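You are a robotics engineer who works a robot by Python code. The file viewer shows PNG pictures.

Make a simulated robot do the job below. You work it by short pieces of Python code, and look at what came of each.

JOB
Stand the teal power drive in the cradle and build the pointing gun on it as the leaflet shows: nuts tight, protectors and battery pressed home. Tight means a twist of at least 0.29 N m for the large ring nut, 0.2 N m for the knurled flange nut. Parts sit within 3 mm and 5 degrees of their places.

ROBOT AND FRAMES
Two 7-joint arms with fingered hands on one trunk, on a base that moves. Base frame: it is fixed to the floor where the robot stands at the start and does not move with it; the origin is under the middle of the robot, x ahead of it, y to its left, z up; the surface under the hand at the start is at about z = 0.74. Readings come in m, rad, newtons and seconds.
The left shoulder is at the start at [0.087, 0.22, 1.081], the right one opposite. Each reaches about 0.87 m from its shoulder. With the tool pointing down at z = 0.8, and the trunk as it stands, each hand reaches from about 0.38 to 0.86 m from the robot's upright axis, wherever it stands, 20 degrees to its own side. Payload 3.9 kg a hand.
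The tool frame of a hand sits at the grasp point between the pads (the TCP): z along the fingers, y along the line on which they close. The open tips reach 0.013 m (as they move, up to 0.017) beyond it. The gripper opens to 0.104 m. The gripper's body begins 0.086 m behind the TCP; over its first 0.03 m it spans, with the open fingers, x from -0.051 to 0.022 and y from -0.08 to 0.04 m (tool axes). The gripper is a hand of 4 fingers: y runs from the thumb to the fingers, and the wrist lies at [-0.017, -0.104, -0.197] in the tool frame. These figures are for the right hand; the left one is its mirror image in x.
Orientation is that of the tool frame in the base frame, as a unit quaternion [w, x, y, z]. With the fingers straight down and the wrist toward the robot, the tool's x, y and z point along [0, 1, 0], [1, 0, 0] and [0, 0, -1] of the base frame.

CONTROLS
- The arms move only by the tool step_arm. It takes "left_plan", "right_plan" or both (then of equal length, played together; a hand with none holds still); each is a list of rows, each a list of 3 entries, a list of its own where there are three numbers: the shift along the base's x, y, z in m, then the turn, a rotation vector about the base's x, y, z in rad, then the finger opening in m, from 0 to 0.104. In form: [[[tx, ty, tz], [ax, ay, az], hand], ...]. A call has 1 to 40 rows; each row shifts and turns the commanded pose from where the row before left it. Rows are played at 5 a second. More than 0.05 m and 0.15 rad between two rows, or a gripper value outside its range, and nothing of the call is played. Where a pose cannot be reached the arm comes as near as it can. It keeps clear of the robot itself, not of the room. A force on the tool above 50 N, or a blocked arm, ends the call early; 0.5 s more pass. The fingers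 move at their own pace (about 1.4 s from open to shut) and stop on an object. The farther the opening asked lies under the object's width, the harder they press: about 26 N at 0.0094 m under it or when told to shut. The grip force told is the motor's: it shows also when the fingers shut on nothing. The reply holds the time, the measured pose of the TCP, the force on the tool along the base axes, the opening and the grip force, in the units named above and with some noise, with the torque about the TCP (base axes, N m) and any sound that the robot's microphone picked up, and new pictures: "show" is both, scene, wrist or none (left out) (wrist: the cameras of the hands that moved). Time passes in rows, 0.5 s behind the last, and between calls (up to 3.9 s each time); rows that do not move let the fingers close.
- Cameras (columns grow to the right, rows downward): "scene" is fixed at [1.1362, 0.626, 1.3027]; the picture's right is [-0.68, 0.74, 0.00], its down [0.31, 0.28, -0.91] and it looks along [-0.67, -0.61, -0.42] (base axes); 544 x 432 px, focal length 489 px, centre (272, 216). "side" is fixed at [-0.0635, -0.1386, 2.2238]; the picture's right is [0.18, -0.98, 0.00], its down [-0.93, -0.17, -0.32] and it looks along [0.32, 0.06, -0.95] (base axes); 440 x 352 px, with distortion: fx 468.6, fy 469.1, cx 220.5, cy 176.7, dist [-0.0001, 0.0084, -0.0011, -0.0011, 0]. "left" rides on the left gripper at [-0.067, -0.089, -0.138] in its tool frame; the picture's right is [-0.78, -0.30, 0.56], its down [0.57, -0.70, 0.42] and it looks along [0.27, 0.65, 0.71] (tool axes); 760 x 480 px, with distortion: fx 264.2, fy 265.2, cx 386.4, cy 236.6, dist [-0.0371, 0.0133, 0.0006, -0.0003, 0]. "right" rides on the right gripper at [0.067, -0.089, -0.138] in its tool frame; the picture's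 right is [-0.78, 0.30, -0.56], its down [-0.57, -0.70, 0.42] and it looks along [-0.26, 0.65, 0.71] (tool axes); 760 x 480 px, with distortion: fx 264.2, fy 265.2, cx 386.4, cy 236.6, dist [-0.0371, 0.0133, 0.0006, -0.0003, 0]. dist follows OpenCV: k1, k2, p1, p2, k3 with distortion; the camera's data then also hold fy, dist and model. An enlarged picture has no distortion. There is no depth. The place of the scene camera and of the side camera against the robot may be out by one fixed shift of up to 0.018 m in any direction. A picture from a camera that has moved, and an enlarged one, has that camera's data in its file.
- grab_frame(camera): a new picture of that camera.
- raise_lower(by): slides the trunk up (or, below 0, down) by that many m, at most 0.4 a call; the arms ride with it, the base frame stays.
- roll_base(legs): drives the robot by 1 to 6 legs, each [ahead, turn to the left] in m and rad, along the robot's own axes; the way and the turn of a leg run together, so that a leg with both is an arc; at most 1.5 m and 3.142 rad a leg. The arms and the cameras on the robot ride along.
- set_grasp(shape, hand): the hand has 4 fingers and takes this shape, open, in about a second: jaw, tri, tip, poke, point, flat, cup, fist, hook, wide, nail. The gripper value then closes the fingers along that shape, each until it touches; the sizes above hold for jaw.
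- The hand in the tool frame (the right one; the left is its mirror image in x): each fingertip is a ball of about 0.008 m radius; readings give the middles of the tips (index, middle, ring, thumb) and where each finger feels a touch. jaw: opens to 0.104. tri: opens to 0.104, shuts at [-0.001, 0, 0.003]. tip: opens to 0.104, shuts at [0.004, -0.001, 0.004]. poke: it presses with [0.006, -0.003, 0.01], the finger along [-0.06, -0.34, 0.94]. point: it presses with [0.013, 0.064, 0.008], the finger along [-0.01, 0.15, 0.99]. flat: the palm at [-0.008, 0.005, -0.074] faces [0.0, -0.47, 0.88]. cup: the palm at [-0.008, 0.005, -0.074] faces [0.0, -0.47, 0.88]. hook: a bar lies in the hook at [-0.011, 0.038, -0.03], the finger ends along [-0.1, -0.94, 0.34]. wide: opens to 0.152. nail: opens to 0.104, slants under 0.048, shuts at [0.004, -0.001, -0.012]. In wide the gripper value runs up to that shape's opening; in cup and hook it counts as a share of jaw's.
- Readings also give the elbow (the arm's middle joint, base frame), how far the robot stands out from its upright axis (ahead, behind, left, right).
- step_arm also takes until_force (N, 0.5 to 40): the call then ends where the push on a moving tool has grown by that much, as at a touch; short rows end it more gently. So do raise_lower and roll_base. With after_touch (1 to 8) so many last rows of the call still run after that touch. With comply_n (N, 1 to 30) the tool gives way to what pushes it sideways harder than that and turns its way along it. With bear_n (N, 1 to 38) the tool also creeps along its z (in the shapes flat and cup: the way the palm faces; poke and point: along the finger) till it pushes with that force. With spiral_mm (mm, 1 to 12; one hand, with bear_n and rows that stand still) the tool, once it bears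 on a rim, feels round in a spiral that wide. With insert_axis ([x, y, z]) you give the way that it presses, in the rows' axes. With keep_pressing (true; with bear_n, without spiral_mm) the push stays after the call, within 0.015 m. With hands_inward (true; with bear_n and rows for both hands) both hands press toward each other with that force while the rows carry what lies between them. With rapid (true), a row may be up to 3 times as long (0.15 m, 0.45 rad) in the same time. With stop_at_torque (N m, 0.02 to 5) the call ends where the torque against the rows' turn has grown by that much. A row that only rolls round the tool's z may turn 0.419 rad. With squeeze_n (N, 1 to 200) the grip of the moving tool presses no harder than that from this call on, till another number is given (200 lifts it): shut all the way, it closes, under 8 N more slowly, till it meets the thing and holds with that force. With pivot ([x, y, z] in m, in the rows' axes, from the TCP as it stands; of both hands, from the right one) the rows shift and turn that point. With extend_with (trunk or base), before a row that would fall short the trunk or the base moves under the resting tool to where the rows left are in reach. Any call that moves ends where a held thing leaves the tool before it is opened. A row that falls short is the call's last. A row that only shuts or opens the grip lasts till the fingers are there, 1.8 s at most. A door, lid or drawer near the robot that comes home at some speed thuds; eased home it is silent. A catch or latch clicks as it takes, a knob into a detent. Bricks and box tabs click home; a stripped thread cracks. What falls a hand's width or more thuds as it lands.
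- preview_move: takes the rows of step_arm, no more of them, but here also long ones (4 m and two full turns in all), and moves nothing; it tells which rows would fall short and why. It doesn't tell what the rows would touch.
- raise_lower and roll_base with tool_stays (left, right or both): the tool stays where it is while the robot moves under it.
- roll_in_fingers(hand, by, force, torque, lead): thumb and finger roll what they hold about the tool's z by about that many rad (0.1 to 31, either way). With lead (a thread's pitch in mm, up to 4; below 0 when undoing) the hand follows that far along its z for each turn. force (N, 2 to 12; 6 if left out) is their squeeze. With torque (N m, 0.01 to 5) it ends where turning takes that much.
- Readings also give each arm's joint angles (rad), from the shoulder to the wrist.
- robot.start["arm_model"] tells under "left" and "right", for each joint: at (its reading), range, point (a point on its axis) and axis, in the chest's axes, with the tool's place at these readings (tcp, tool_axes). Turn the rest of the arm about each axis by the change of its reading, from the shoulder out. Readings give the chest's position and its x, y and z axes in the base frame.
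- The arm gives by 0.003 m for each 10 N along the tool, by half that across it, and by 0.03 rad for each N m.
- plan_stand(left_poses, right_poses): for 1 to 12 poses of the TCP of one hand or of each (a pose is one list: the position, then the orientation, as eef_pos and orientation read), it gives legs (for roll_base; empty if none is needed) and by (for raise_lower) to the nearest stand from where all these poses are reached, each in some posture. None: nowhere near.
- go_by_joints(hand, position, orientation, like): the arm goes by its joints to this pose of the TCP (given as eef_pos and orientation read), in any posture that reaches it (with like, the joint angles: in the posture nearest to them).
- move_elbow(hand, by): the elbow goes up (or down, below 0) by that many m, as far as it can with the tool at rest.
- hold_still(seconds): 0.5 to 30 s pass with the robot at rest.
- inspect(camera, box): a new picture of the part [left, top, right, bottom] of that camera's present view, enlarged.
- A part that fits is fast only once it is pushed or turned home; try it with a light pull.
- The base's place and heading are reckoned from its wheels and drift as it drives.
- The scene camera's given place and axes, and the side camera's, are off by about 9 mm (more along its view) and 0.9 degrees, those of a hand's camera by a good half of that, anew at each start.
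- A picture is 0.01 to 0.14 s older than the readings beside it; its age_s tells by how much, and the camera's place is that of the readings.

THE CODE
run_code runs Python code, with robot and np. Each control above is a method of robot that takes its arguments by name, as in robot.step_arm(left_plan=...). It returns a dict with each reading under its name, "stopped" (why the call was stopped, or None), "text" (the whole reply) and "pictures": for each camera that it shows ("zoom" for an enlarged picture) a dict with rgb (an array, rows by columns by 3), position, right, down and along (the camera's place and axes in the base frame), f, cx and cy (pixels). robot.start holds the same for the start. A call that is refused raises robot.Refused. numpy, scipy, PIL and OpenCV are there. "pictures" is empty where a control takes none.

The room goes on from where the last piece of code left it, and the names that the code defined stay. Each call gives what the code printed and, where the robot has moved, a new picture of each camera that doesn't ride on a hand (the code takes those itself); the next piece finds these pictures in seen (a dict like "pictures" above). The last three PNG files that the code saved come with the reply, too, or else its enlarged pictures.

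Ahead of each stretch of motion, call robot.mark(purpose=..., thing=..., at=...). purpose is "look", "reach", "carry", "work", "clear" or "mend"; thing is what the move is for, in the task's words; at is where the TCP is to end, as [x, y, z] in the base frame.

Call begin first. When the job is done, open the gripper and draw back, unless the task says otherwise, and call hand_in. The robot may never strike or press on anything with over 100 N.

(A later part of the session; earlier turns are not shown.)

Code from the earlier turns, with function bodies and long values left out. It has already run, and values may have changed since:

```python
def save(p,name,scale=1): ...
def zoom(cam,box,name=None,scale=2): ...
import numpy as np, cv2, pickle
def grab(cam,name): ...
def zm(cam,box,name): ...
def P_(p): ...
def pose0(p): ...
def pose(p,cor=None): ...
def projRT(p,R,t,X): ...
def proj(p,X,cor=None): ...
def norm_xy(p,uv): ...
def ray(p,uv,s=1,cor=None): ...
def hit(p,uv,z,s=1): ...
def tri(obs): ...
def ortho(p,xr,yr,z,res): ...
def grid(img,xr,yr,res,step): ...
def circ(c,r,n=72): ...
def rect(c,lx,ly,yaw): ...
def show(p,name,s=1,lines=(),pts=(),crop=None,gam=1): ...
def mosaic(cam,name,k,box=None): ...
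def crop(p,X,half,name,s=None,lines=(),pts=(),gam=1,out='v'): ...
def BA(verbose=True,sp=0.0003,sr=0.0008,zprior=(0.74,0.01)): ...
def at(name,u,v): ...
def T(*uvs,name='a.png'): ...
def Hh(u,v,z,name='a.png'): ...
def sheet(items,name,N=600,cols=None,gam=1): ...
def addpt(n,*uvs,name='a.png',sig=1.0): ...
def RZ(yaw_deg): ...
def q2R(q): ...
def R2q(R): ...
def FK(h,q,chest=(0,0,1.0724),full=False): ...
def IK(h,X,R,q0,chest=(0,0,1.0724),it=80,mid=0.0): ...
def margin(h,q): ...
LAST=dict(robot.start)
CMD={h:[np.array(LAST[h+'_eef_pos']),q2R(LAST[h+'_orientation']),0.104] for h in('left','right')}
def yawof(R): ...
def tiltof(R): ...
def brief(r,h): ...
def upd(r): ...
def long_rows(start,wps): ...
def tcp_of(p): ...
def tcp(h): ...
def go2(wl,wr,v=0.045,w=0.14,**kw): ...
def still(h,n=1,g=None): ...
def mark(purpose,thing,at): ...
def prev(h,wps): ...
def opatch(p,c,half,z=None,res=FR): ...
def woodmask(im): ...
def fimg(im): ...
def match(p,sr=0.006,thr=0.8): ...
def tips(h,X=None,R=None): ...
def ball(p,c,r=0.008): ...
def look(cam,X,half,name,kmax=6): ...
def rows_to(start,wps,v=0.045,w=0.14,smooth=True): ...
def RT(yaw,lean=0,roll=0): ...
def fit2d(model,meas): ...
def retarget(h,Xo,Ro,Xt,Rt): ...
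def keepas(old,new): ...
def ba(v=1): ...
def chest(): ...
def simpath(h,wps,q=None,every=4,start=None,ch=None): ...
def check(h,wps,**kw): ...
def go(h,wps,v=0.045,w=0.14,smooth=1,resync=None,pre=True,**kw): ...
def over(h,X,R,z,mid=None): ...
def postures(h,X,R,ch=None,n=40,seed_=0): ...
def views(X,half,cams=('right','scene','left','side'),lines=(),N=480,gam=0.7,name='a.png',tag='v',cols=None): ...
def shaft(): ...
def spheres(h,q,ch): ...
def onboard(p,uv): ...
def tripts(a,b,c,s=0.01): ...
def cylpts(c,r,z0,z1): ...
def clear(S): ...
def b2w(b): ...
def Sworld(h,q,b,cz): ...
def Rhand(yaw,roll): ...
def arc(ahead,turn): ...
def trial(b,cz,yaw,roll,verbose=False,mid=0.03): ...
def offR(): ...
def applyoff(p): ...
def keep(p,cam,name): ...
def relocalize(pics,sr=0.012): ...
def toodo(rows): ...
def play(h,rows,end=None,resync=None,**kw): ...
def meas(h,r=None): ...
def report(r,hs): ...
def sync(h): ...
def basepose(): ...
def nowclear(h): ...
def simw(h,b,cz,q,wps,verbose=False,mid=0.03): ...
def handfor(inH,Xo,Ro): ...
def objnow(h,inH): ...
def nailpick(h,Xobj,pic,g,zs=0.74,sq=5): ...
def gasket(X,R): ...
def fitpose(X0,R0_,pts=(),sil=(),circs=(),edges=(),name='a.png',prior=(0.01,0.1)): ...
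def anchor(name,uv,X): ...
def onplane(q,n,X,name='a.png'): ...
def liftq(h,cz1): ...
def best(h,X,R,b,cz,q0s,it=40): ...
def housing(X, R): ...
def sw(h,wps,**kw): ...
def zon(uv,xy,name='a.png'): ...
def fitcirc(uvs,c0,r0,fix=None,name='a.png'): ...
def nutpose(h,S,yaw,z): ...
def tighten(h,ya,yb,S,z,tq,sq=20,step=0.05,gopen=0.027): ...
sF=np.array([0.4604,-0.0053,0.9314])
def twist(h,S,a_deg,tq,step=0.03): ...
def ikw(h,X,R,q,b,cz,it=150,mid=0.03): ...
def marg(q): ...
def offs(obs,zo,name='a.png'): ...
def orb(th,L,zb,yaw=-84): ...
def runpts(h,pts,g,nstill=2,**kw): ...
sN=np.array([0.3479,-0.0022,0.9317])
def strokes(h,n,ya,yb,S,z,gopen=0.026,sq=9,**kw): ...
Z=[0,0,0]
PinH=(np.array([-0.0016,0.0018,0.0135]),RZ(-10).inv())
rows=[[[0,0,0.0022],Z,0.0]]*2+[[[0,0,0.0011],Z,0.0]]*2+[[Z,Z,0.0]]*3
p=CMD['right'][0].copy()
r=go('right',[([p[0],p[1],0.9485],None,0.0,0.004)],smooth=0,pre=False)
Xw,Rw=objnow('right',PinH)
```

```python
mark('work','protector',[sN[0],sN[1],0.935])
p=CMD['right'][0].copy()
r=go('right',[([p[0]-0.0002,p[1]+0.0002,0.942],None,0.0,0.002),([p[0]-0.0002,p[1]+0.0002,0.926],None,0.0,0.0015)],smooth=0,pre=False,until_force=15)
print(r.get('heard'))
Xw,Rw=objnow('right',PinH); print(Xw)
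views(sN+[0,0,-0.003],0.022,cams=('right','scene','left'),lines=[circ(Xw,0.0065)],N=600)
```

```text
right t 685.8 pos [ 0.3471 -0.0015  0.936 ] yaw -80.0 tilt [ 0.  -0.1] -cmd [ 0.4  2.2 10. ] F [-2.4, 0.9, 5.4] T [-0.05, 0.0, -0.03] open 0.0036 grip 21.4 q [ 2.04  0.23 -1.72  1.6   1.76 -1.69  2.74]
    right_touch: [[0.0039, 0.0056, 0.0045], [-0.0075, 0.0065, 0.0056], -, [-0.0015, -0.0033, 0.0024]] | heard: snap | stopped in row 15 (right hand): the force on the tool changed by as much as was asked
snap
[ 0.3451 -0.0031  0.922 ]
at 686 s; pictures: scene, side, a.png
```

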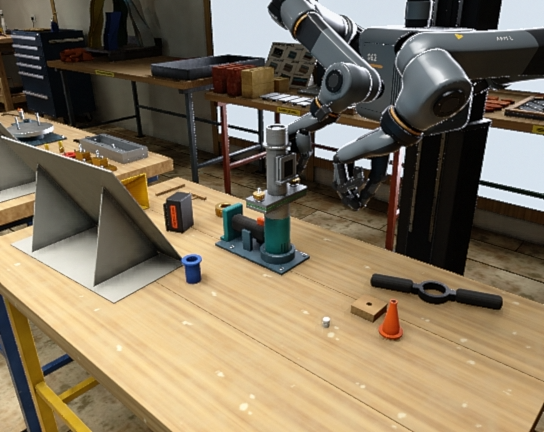

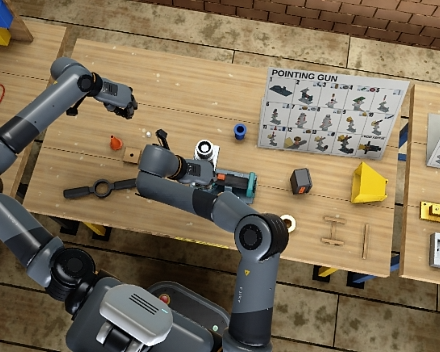

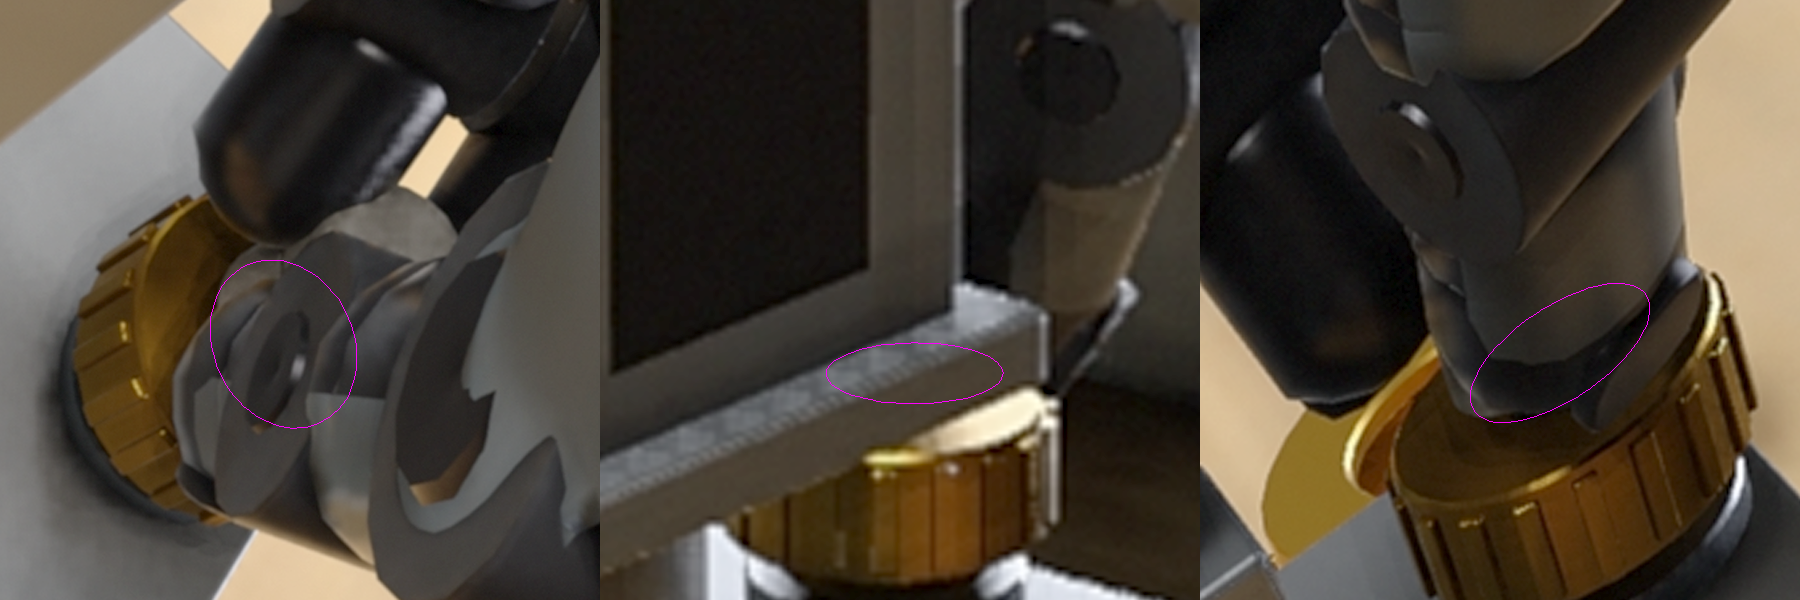

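```python
r=play('right',still('right',2,0.0),squeeze_n=1.5)
r=play('right',[[[0,0,0.001],Z,0.0]]*3+[[Z,Z,0.0]]*2); print(r.get('heard'))
mark('clear','protector',[0.3,-0.1,0.97])
r=play('right',still('right',1,0.024)); print(r.get('heard'))
views(sN+[0,0,-0.003],0.022,cams=('right','scene','left'),lines=[circ(sN,0.003)],N=600)
```

```text
right t 686.7 pos [ 0.3474 -0.0019  0.9359] yaw -80.0 tilt [ 0.1 -0.1] -cmd [ 0.3 -0.4 -0.1] F [-0.4, -1.0, 4.6] T [-0.03, -0.01, -0.01] open 0.0042 grip 2.6 q [ 2.04  0.23 -1.72  1.61  1.76 -1.69  2.74]
    right_mean force: [-1.02, -0.06, 4.91] | right_touch: [[0.0027, 0.0058, 0.0032], [-0.0064, 0.0064, 0.0037], -, [-0.0005, -0.0043, 0.0026]]
right t 687.8 pos [ 0.3465 -0.0021  0.9365] yaw -79.9 tilt [ 0.1 -0.1] -cmd [-0.6 -0.6 -2.5] F [-1.2, 0.2, 1.6] T [-0.01, 0.0, 0.02] open 0.0021 grip 1.8 q [ 2.04  0.23 -1.72  1.61  1.76 -1.69  2.74]
    right_mean force: [-0.62, -0.68, 1.51] | right_touch: [[0.0027, 0.0059, 0.0052], [-0.0072, 0.0059, 0.0046], -, [-0.0019, -0.0035, 0.0053]]
None
right t 689.2 pos [ 0.3484 -0.0014  0.9372] yaw -80.0 tilt [ 0.  -0.1] -cmd [ 1.2  0.1 -1.8] F [-0.5, -0.1, -1.0] T [0.02, 0.0, -0.02] open 0.0248 grip 0.0 q [ 2.04  0.23 -1.72  1.6   1.76 -1.69  2.74]
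    right_mean force: [-0.3, -0.17, 0.59]
None
at 689 s; pictures: scene, side, a.png
```

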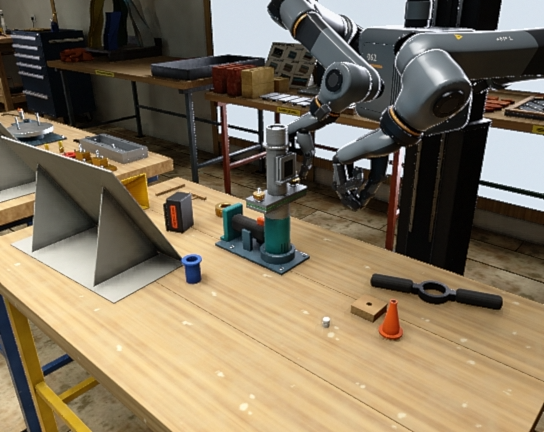

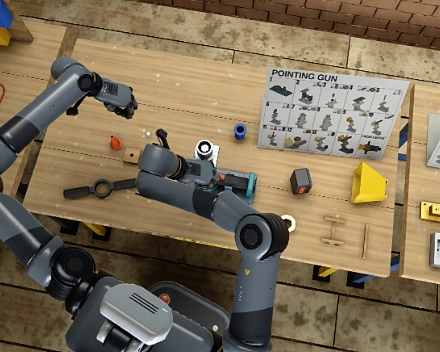

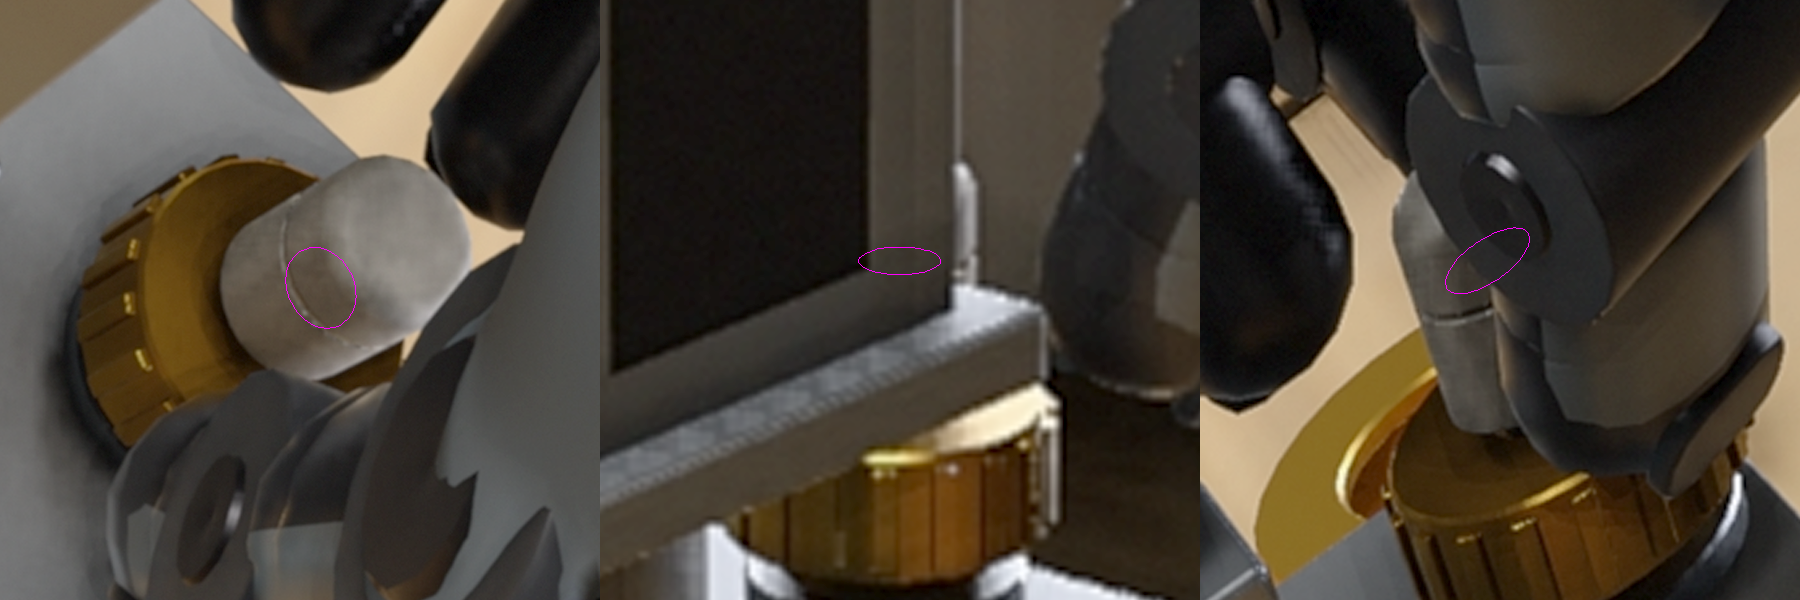

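```python
sync('right'); p=CMD['right'][0].copy()
w=[([p[0]-0.001,p[1],0.958],None,0.03,0.014),([0.31,-0.02,0.975],RZ(-70),0.04,0.03),([0.30,-0.2,0.98],RZ(-30),0.08),([0.39,-0.46,0.97],RZ(0),0.104)]
print(sw('right',w),check('right',w))
mark('reach','hopper',[0.39,-0.46,0.97])
r=go('right',w); print(r.get('heard'))
P1=np.array([0.5308,0.2263,0.7555])
R=RZ(-95); Xt=P1-R.apply([0.0015,0.0005,0]); sync('left')
w=[([0.52,0.232,0.88],RZ(-90),0.026),([Xt[0],Xt[1],0.81],R,0.026),([Xt[0],Xt[1],0.781],R,0.026,0.02)]
print(sw('left',w),check('left',w))
mark('mend','protector',[Xt[0],Xt[1],0.754])
r=go('left',w)
tp=tips('left')
views(P1,0.035,cams=('left','scene'),lines=[circ(P1,0.0065)]+[circ(tp[i],0.008) for i in (0,1,3)],N=600,gam=1)
```

```text
(0.0, array([ 1.55,  1.46, -1.61,  1.72,  1.62, -0.73,  0.32]), {'board': 0.244, 'housing': 9.0, 'stator': 0.262, 'drive': 0.022, 'rotor': 0.004, 'table': 0.218}) True
right t 693.0 pos [ 0.3893 -0.4607  0.9694] yaw 0.1 tilt [-0.   0.5] -cmd [-0.7 -0.7 -0.6] F [0.7, -0.6, -1.0] T [-0.02, -0.02, -0.02] open 0.1026 grip 0.1 q [ 1.85  1.43 -1.98  1.7   1.77 -0.61  0.28]
None
(0.0, array([ 0.8 ,  1.15, -0.86,  1.19,  2.04, -1.23, -1.37]), {'board': 0.32, 'housing': 9.0, 'stator': 0.241, 'drive': 0.157, 'rotor': 0.183, 'table': 0.051}) True
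left t 695.0 pos [0.5285 0.2272 0.7821] yaw -94.9 tilt [ 0.  -0.1] -cmd [-0.8  0.3  1.1] F [0.1, 0.9, -0.7] T [-0.01, -0.01, 0.0] open 0.0263 grip 0.1 q [ 0.92  1.21 -1.08  1.19  2.18 -1.16 -1.41]
at 695 s; pictures: scene, side, a.png
```

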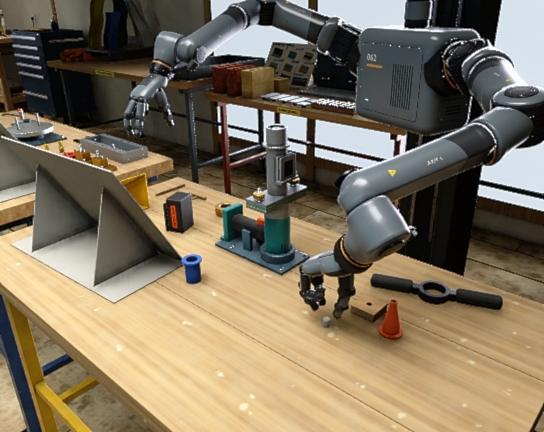

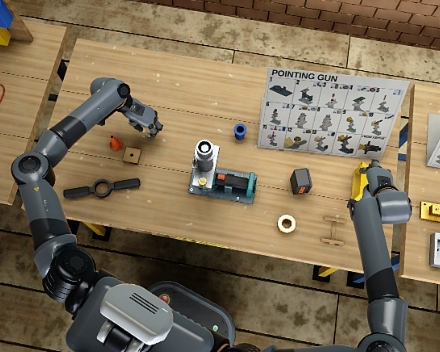

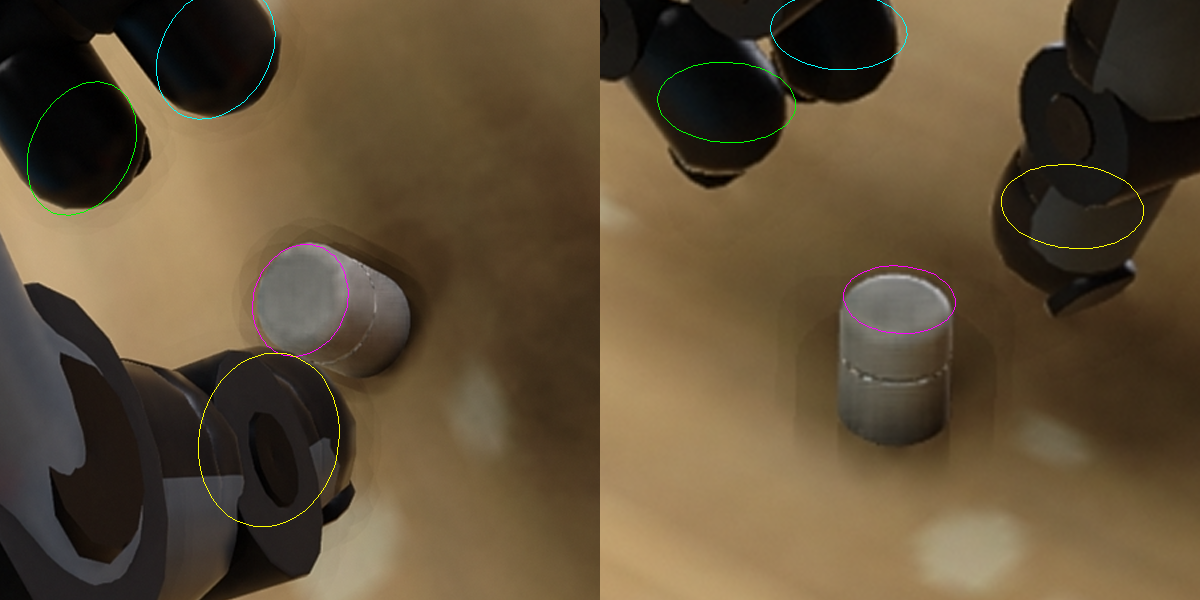

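```python
Xo=Hh(302,297,0.755); X,R=tcp_of('vleft'); d=Xo-(X+R.apply([0.0015,0.0005,0])); d[2]=0; print(Xo,X,d)
p=CMD['left'][0]+d*0.9
r=go('left',[([p[0],p[1],0.767],None,0.022,0.008),([p[0],p[1],0.7525],None,0.02,0.004)],smooth=0,pre=False,until_force=2.5)
r=play('left',still('left',2,0.0),squeeze_n=10)
print(LAST['left_fingertips'])
look('scene',sF,0.03,'sf')
look('left',P1,0.03,'vleft'); look('scene',P1,0.03,'vscene')
sheet([('vleft',P1-[0,0,0.005],0.025,[]),('vscene',P1-[0,0,0.005],0.025,[]),('sf',sF-[0,0,0.005],0.025,[circ(sF,0.003)])],'a.png',N=550,gam=0.8)
```

```text
[0.5306 0.2259 0.755 ] [0.5287 0.2276 0.7819] [ 0.0004 -0.0011  0.    ]
left t 696.7 pos [0.53   0.2255 0.7529] yaw -94.9 tilt [ 0.1 -0. ] -cmd [ 0.3 -0.5  0.4] F [0.5, -0.8, 1.4] T [0.01, 0.01, 0.01] open 0.0189 grip 0.0 q [ 0.91  1.15 -1.11  1.12  2.19 -1.13 -1.46]
    left_touch: [-, -, -, [-0.0038, -0.0215, 0.0134]]
left t 698.4 pos [0.5298 0.2259 0.7526] yaw -94.9 tilt [ 0. -0.] -cmd [ 0.1 -0.1  0.1] F [-0.1, 1.3, 1.9] T [0.0, 0.05, 0.01] open 0.0051 grip 9.6 q [ 0.91  1.15 -1.11  1.12  2.19 -1.13 -1.46]
    left_mean force: [0.41, 0.81, 2.46] | left_touch: [[-0.0064, 0.0082, 0.0064], [0.0067, 0.0061, 0.0038], -, [0.0003, -0.004, 0.0026]]
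[[-0.0087, 0.0114, 0.0031], [0.0109, 0.0085, 0.0024], [0.0302, -0.0068, -0.0601], [0.0009, -0.0096, 0.0017]]
at 698 s; pictures: scene, side, a.png
```

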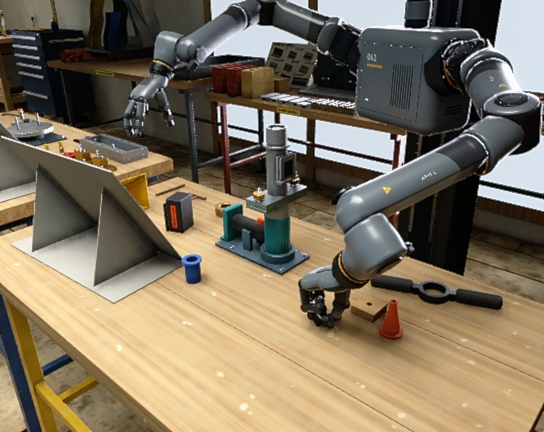

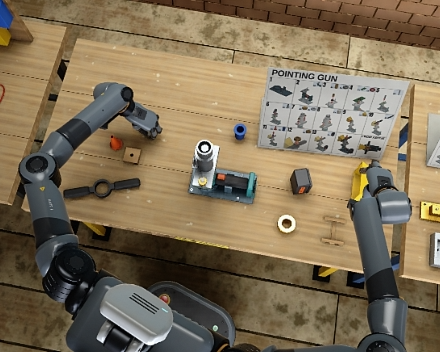

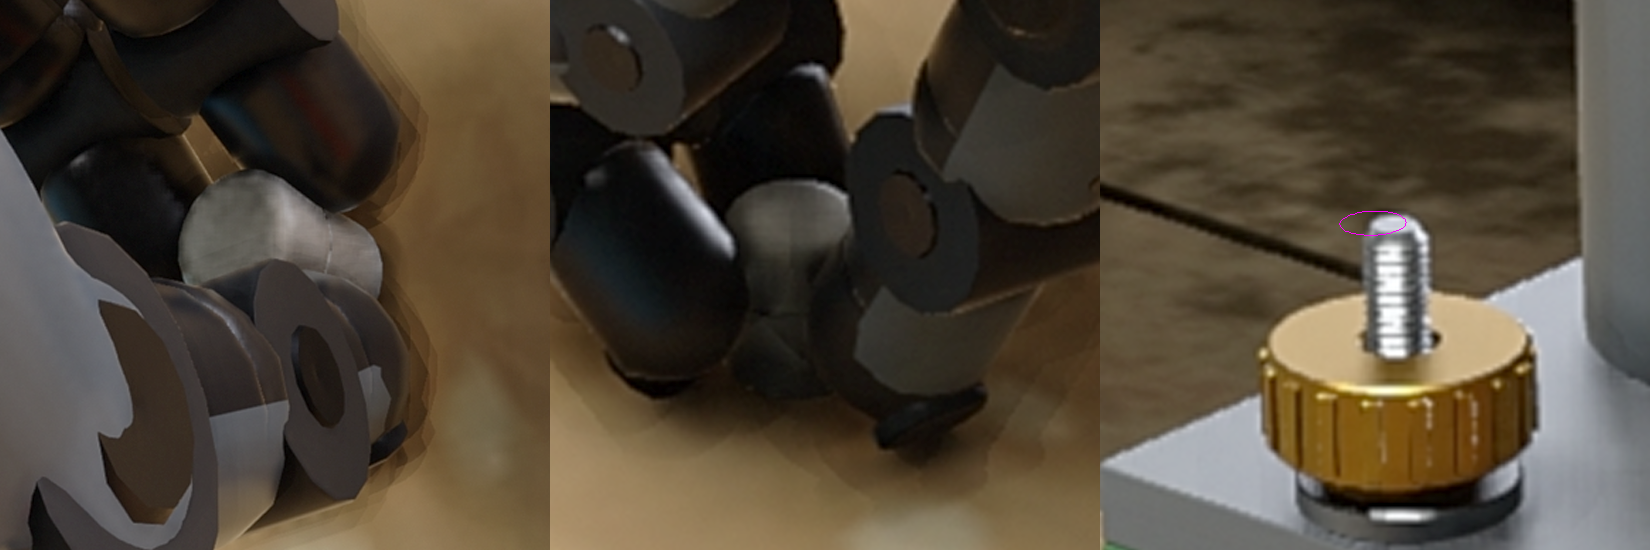

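```python
print(Hh(1396,224,0.9314)); sF=np.array([0.4583,-0.0042,0.9314])
PinH=(np.array([0.0016,0.002,0.0128]),RZ(-95).inv())
sync('left'); p=CMD['left'][0].copy()
Rp=RZ(-100); Xh=sF+[0,0,0.004]-Rp.apply(PinH[0]); print(Xh)
w=[([p[0],p[1],0.79],None,0.0,0.014),([0.525,0.15,0.89],RZ(-98),0.0,0.04),([0.50,0.025,0.96],Rp,0.0,0.035),([Xh[0]+0.014,Xh[1]+0.003,0.959],Rp,0.0,0.02),(Xh,Rp,0.0,0.01)]
print(sw('left',w),check('left',w))
mark('carry','protector',[Xh[0],Xh[1],0.935])
r=go('left',w)
Xw,Rw=objnow('left',PinH)
views(sF+[0,0,0.0],0.022,cams=('left','scene'),lines=[circ(Xw,0.0065),circ(Xw*[1,1,0]+[0,0,0.9198],0.012)],N=750)
```

```text
[ 0.4592 -0.0037  0.9314]
[ 0.4571 -0.002   0.9482]
(0.0, array([ 1.06,  1.05, -0.81,  1.69,  1.84, -1.26, -0.68]), {'board': 0.18, 'housing': 9.0, 'stator': 0.186, 'drive': 0.023, 'rotor': 0.003, 'table': 0.035}) True
left t 702.2 pos [ 0.4574 -0.0035  0.9489] yaw -100.1 tilt [-0.1  0. ] -cmd [ 0.3 -1.6  0.7] F [-0.5, -0.3, 0.4] T [0.0, 0.0, -0.01] open 0.0049 grip 9.8 q [ 1.29  1.16 -1.13  1.68  2.04 -1.1  -0.74]
    left_touch: [[-0.0038, 0.0066, 0.0032], [0.007, 0.0056, 0.0046], -, [0.0009, -0.0038, 0.0031]]
at 702 s; pictures: scene, side, a.png
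```

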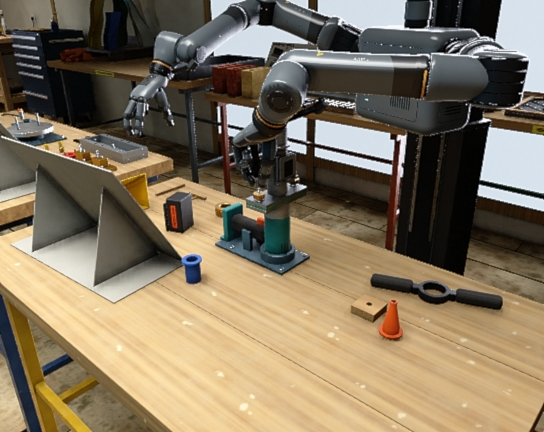

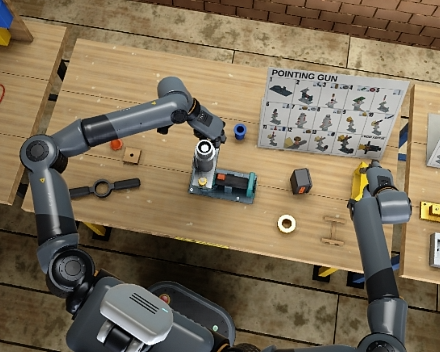

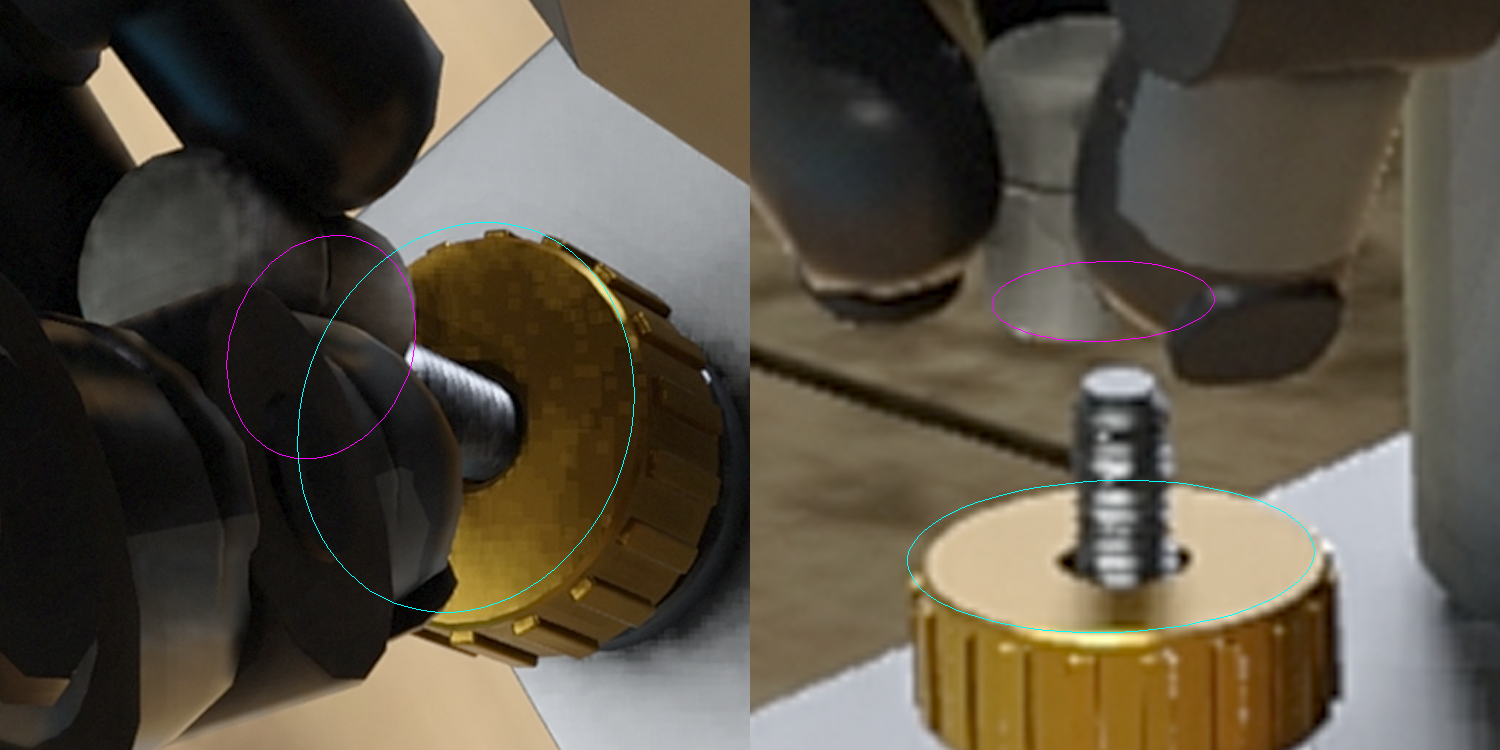

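```python
p=CMD['left'][0]+[0.0006,0.002,0]
r=go('left',[([p[0],p[1],0.9462],None,None,0.0015),([p[0],p[1],0.934],None,None,0.002)],smooth=0,pre=False,until_force=5,squeeze_n=18)
Xw,Rw=objnow('left',PinH); print(Xw)
views(sF+[0,0,0.0],0.022,cams=('left','scene'),lines=[circ(Xw,0.0065),circ(Xw*[1,1,0]+[0,0,0.9198],0.012)],N=650)
```

```text
left t 704.3 pos [ 0.4575 -0.0005  0.9351] yaw -100.2 tilt [-0.1 -0.1] -cmd [-0.2 -0.5  1.1] F [0.8, 1.0, 2.5] T [-0.04, 0.0, -0.03] open 0.0042 grip 17.9 q [ 1.26  1.15 -1.13  1.68  2.03 -1.08 -0.76]
    left_touch: [[-0.0029, 0.008, 0.0028], [0.0063, 0.0055, 0.0044], -, [0.0015, -0.0032, 0.0032]] | heard: snap
[ 0.4592 -0.0025  0.9232]
at 704 s; pictures: scene, side, a.png
```

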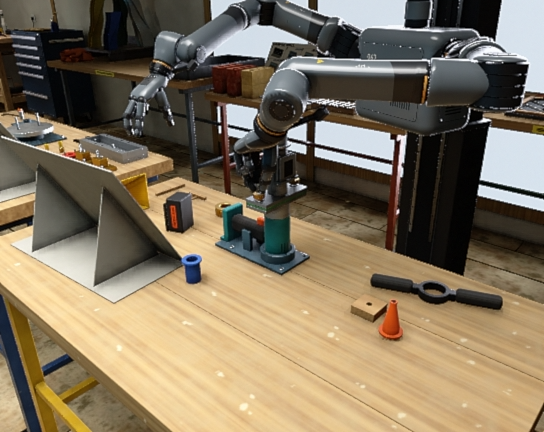

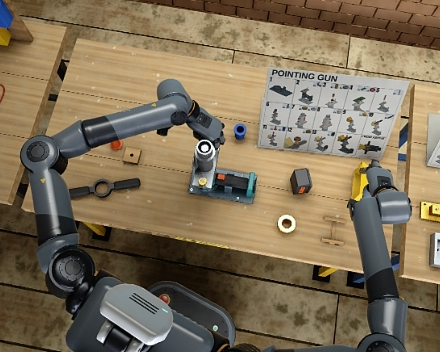

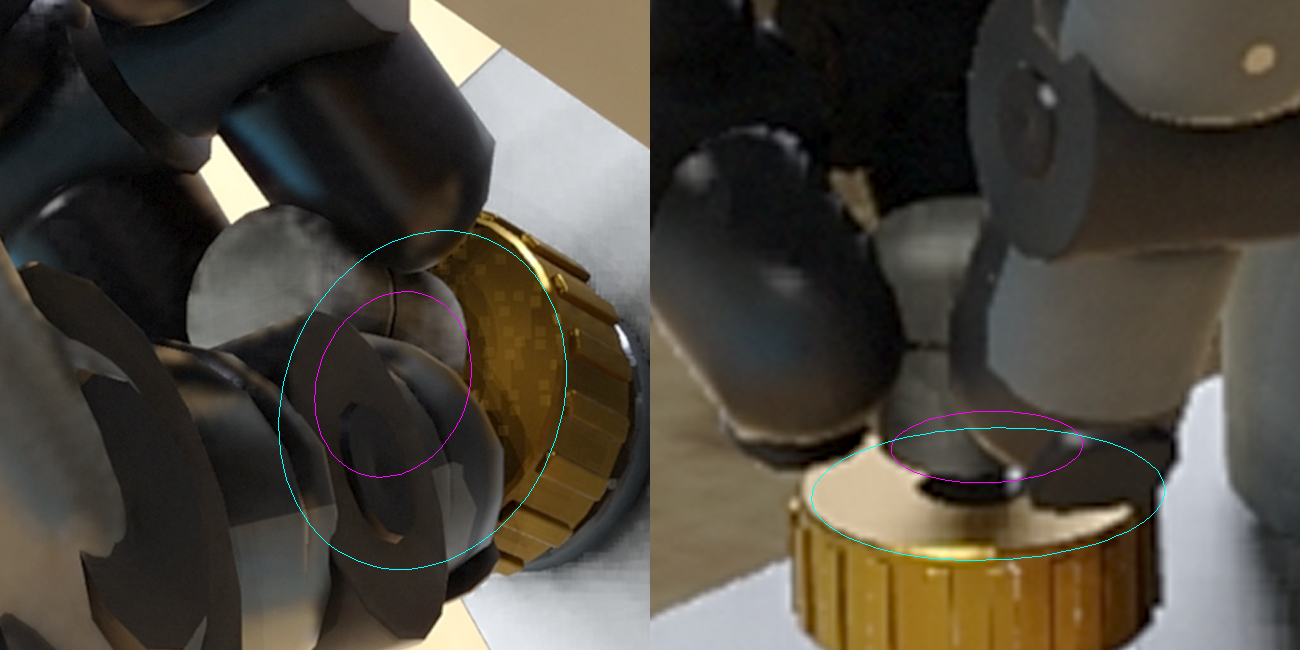

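```python
mark('work','protector',[sF[0],sF[1],0.934])
p=CMD['left'][0].copy()
r=go('left',[([p[0],p[1],0.928],None,None,0.0015)],smooth=0,pre=False,until_force=8)
mark('clear','protector',[0.47,0.1,0.98])
r=play('left',still('left',1,0.024)); print(r.get('heard'))
views(sF+[0,0,0.0],0.022,cams=('left','scene'),lines=[circ(sF,0.003)],N=650)
mosaic('right','R11',3); show('R11','b.png',gam=0.9)
```

```text
left t 705.4 pos [ 0.4578 -0.0002  0.9329] yaw -100.1 tilt [-0.  -0.2] -cmd [ 0.1 -0.3  4.9] F [2.1, 1.5, 8.5] T [-0.04, 0.02, 0.04] open 0.0043 grip 18.3 q [ 1.26  1.15 -1.13  1.68  2.03 -1.08 -0.76]
    left_touch: [[-0.0044, 0.0079, 0.0025], [0.0058, 0.0063, 0.0014], -, [0.0017, -0.0033, 0.0011]]
left t 708.0 pos [ 0.4587 -0.0007  0.9334] yaw -100.0 tilt [ 0.  -0.2] -cmd [ 1.  -0.7  5.4] F [0.0, 1.0, 0.4] T [-0.04, 0.02, -0.06] open 0.025 grip 0.1 q [ 1.26  1.16 -1.13  1.69  2.03 -1.08 -0.76]
    left_mean force: [0.33, -0.15, 0.89]
None
at 708 s; pictures: scene, side, a.png
```

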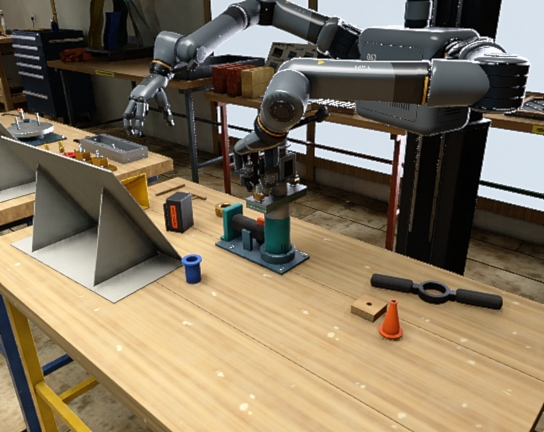

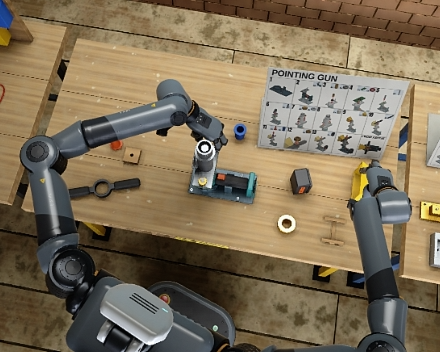

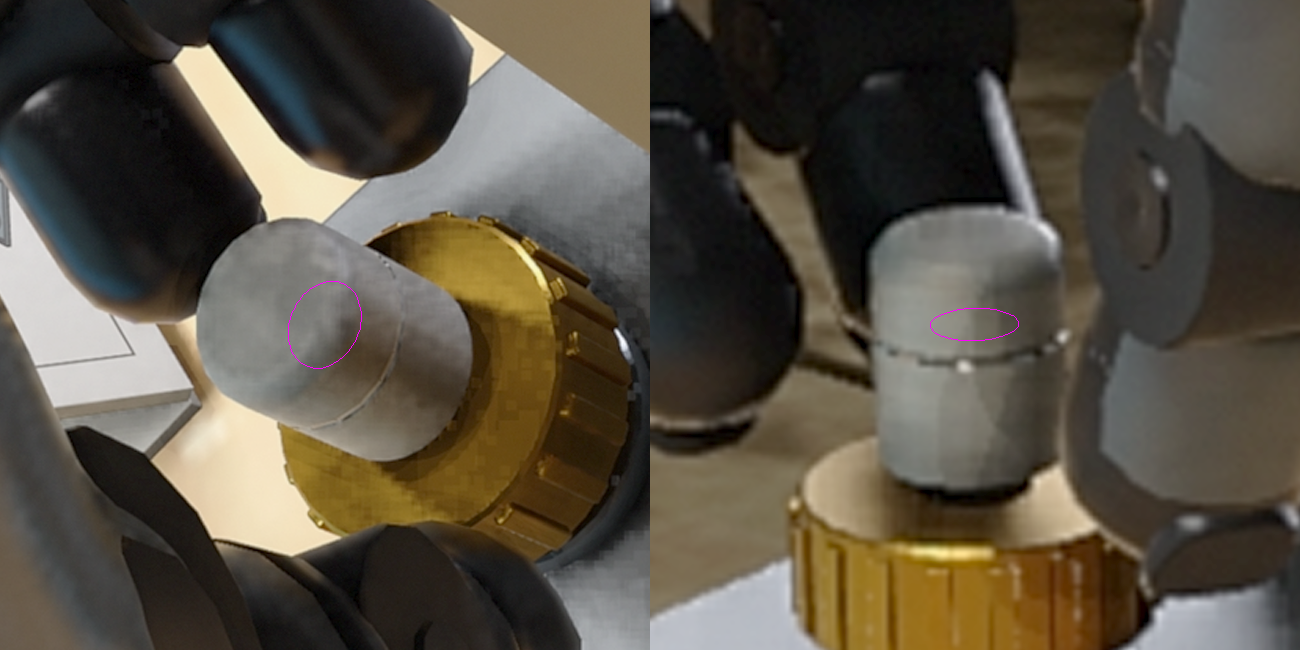

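```python
HP=np.array([0.467,-0.53,0.785])
look('right',HP,0.1,'hr')
sheet([('hr',HP,0.1,[])],'a.png',N=1000,gam=1)
print(LAST['right_eef_pos'])
```

```text
[0.3911, -0.4625, 0.9705]
at 708 s; pictures: a.png
```

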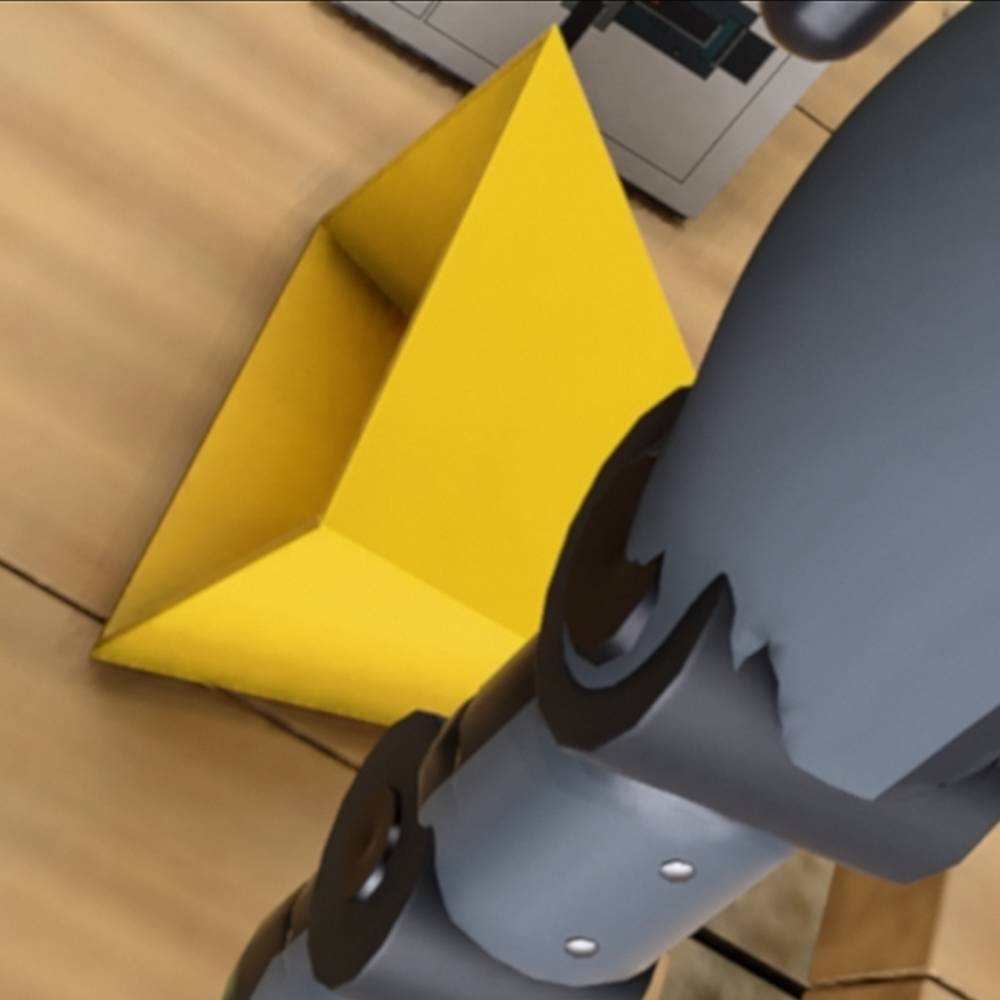

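```python
HP=np.array([0.467,-0.53,0.785])
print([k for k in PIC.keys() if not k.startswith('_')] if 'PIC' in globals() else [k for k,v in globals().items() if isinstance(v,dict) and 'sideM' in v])
sheet([('sideM',HP,0.085,[]),('rightM',HP,0.085,[]),('R1',HP,0.085,[]),('hr',HP,0.085,[])],'a.png',N=750,cols=2)
```

```text
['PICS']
at 708 s; pictures: a.png
```

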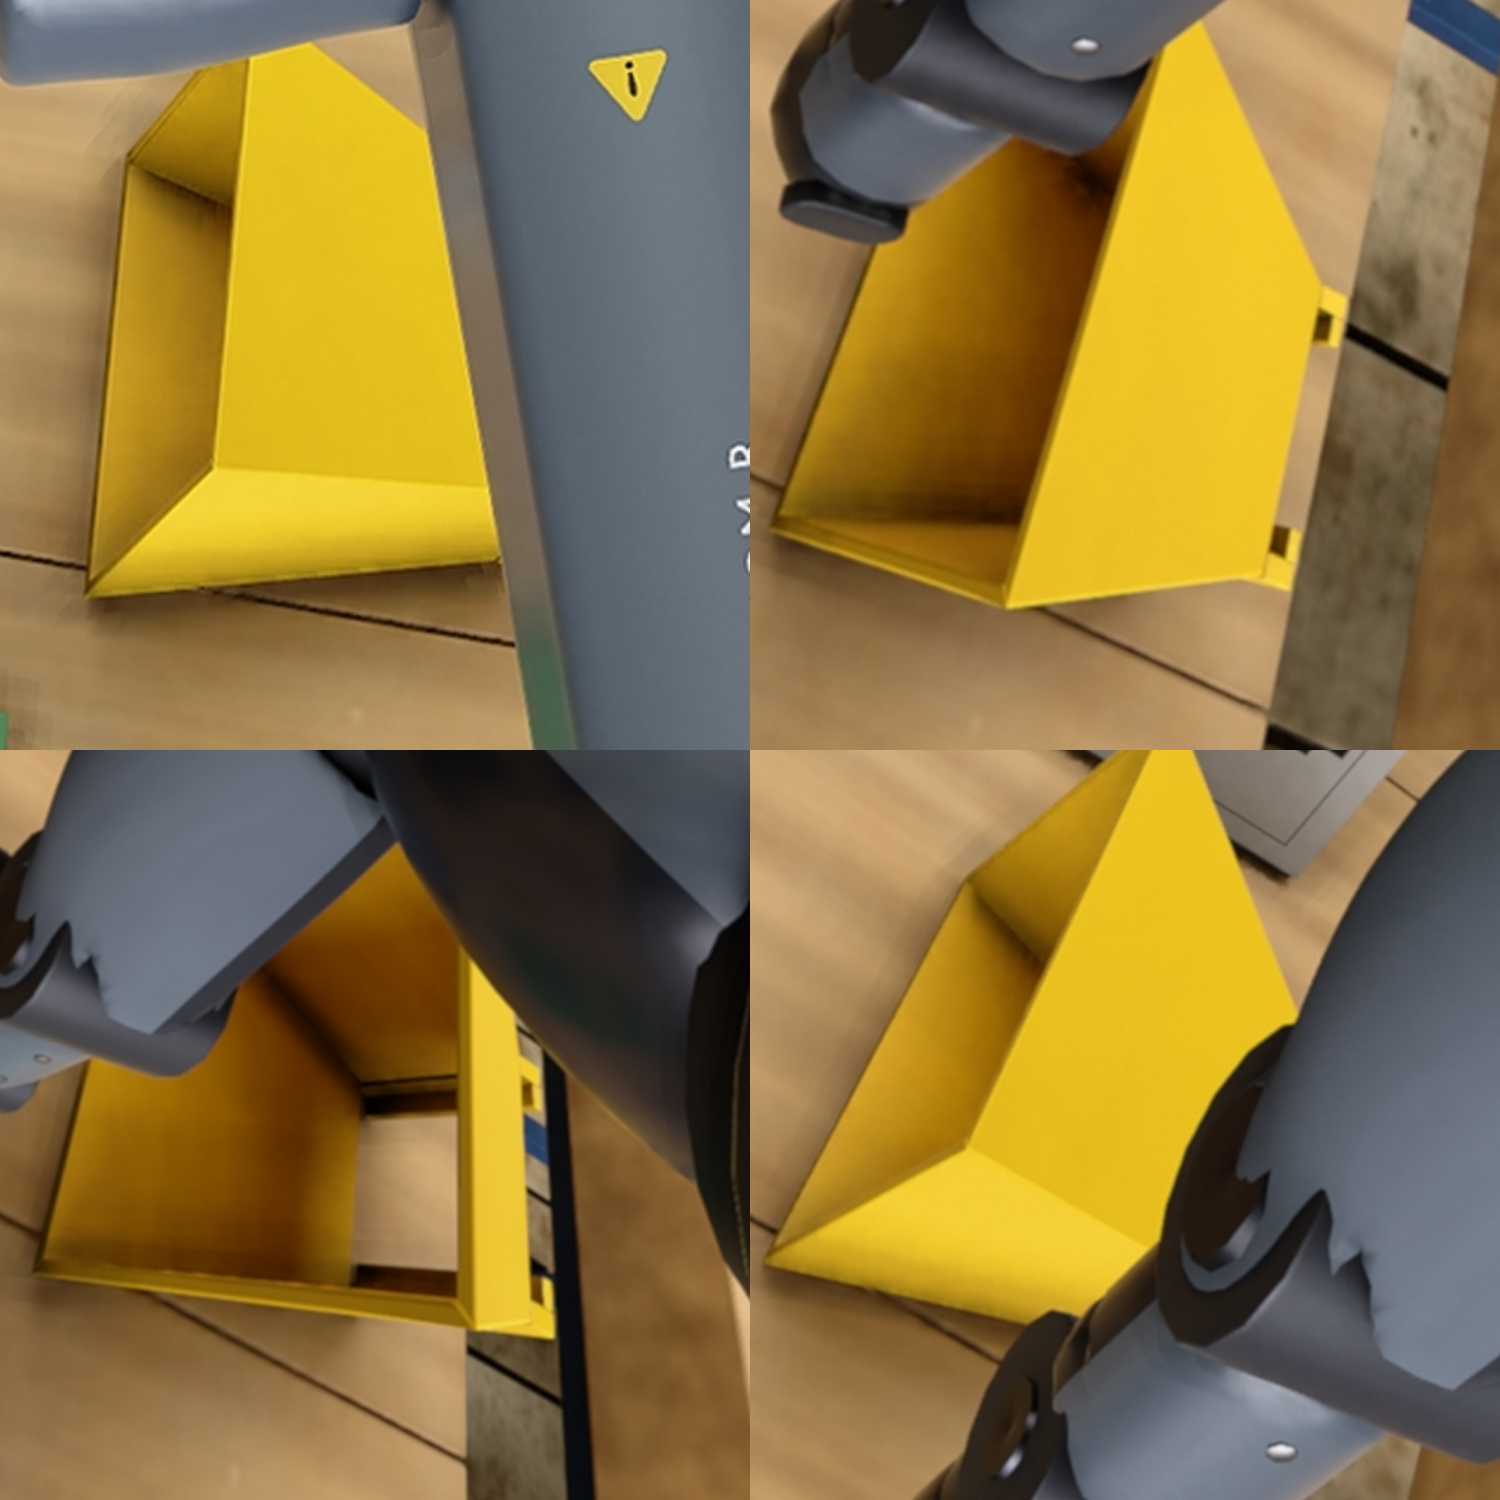

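```python
print('mouth top near',T((215,468),(1006,607),(474,1328),(968,1147)))
print('mouth bot near',T((86,598),(772,529),(35,1273),(765,1264)))
print('mouth bot far',T((127,156),(966,878)))
print('neck top near',T((1262,577),(530,1325)))
print('neck top far',T((1323,287),(521,1055)))
print('rail near',T((1291,590),(553,1338)))
print('rail far',T((1347,298),(540,1062)))
print('neck bottom near', Hh(500,560,0.74), Hh(352,1285,0.7415), Hh(363,1085,0.7415))
sheet([('rightM',[0.463,-0.575,0.80],0.04,[]),('R1',[0.463,-0.575,0.80],0.04,[])],'b.png',N=900,gam=1.3)
```

```text
mouth top near (array([ 0.4174, -0.4812,  0.8441]), array([0.4, 0.1, 0.5, 0.8]))
mouth bot near (array([ 0.4173, -0.4819,  0.7389]), array([0.5, 0.3, 0.7, 1.1]))
mouth bot far (array([ 0.5302, -0.4822,  0.732 ]), array([0., 0.]))
neck top near (array([ 0.4433, -0.5736,  0.7918]), array([0., 0.]))
neck top far (array([ 0.5016, -0.5726,  0.793 ]), array([0.2, 0.2]))
rail near (array([ 0.4437, -0.5824,  0.7913]), array([0.1, 0.1]))
rail far (array([ 0.5021, -0.579 ,  0.7941]), array([0.7, 0.7]))
neck bottom near [ 0.4439 -0.5746  0.74  ] [ 0.4482 -0.5763  0.7415] [ 0.499  -0.5756  0.7415]
at 708 s; pictures: b.png
```

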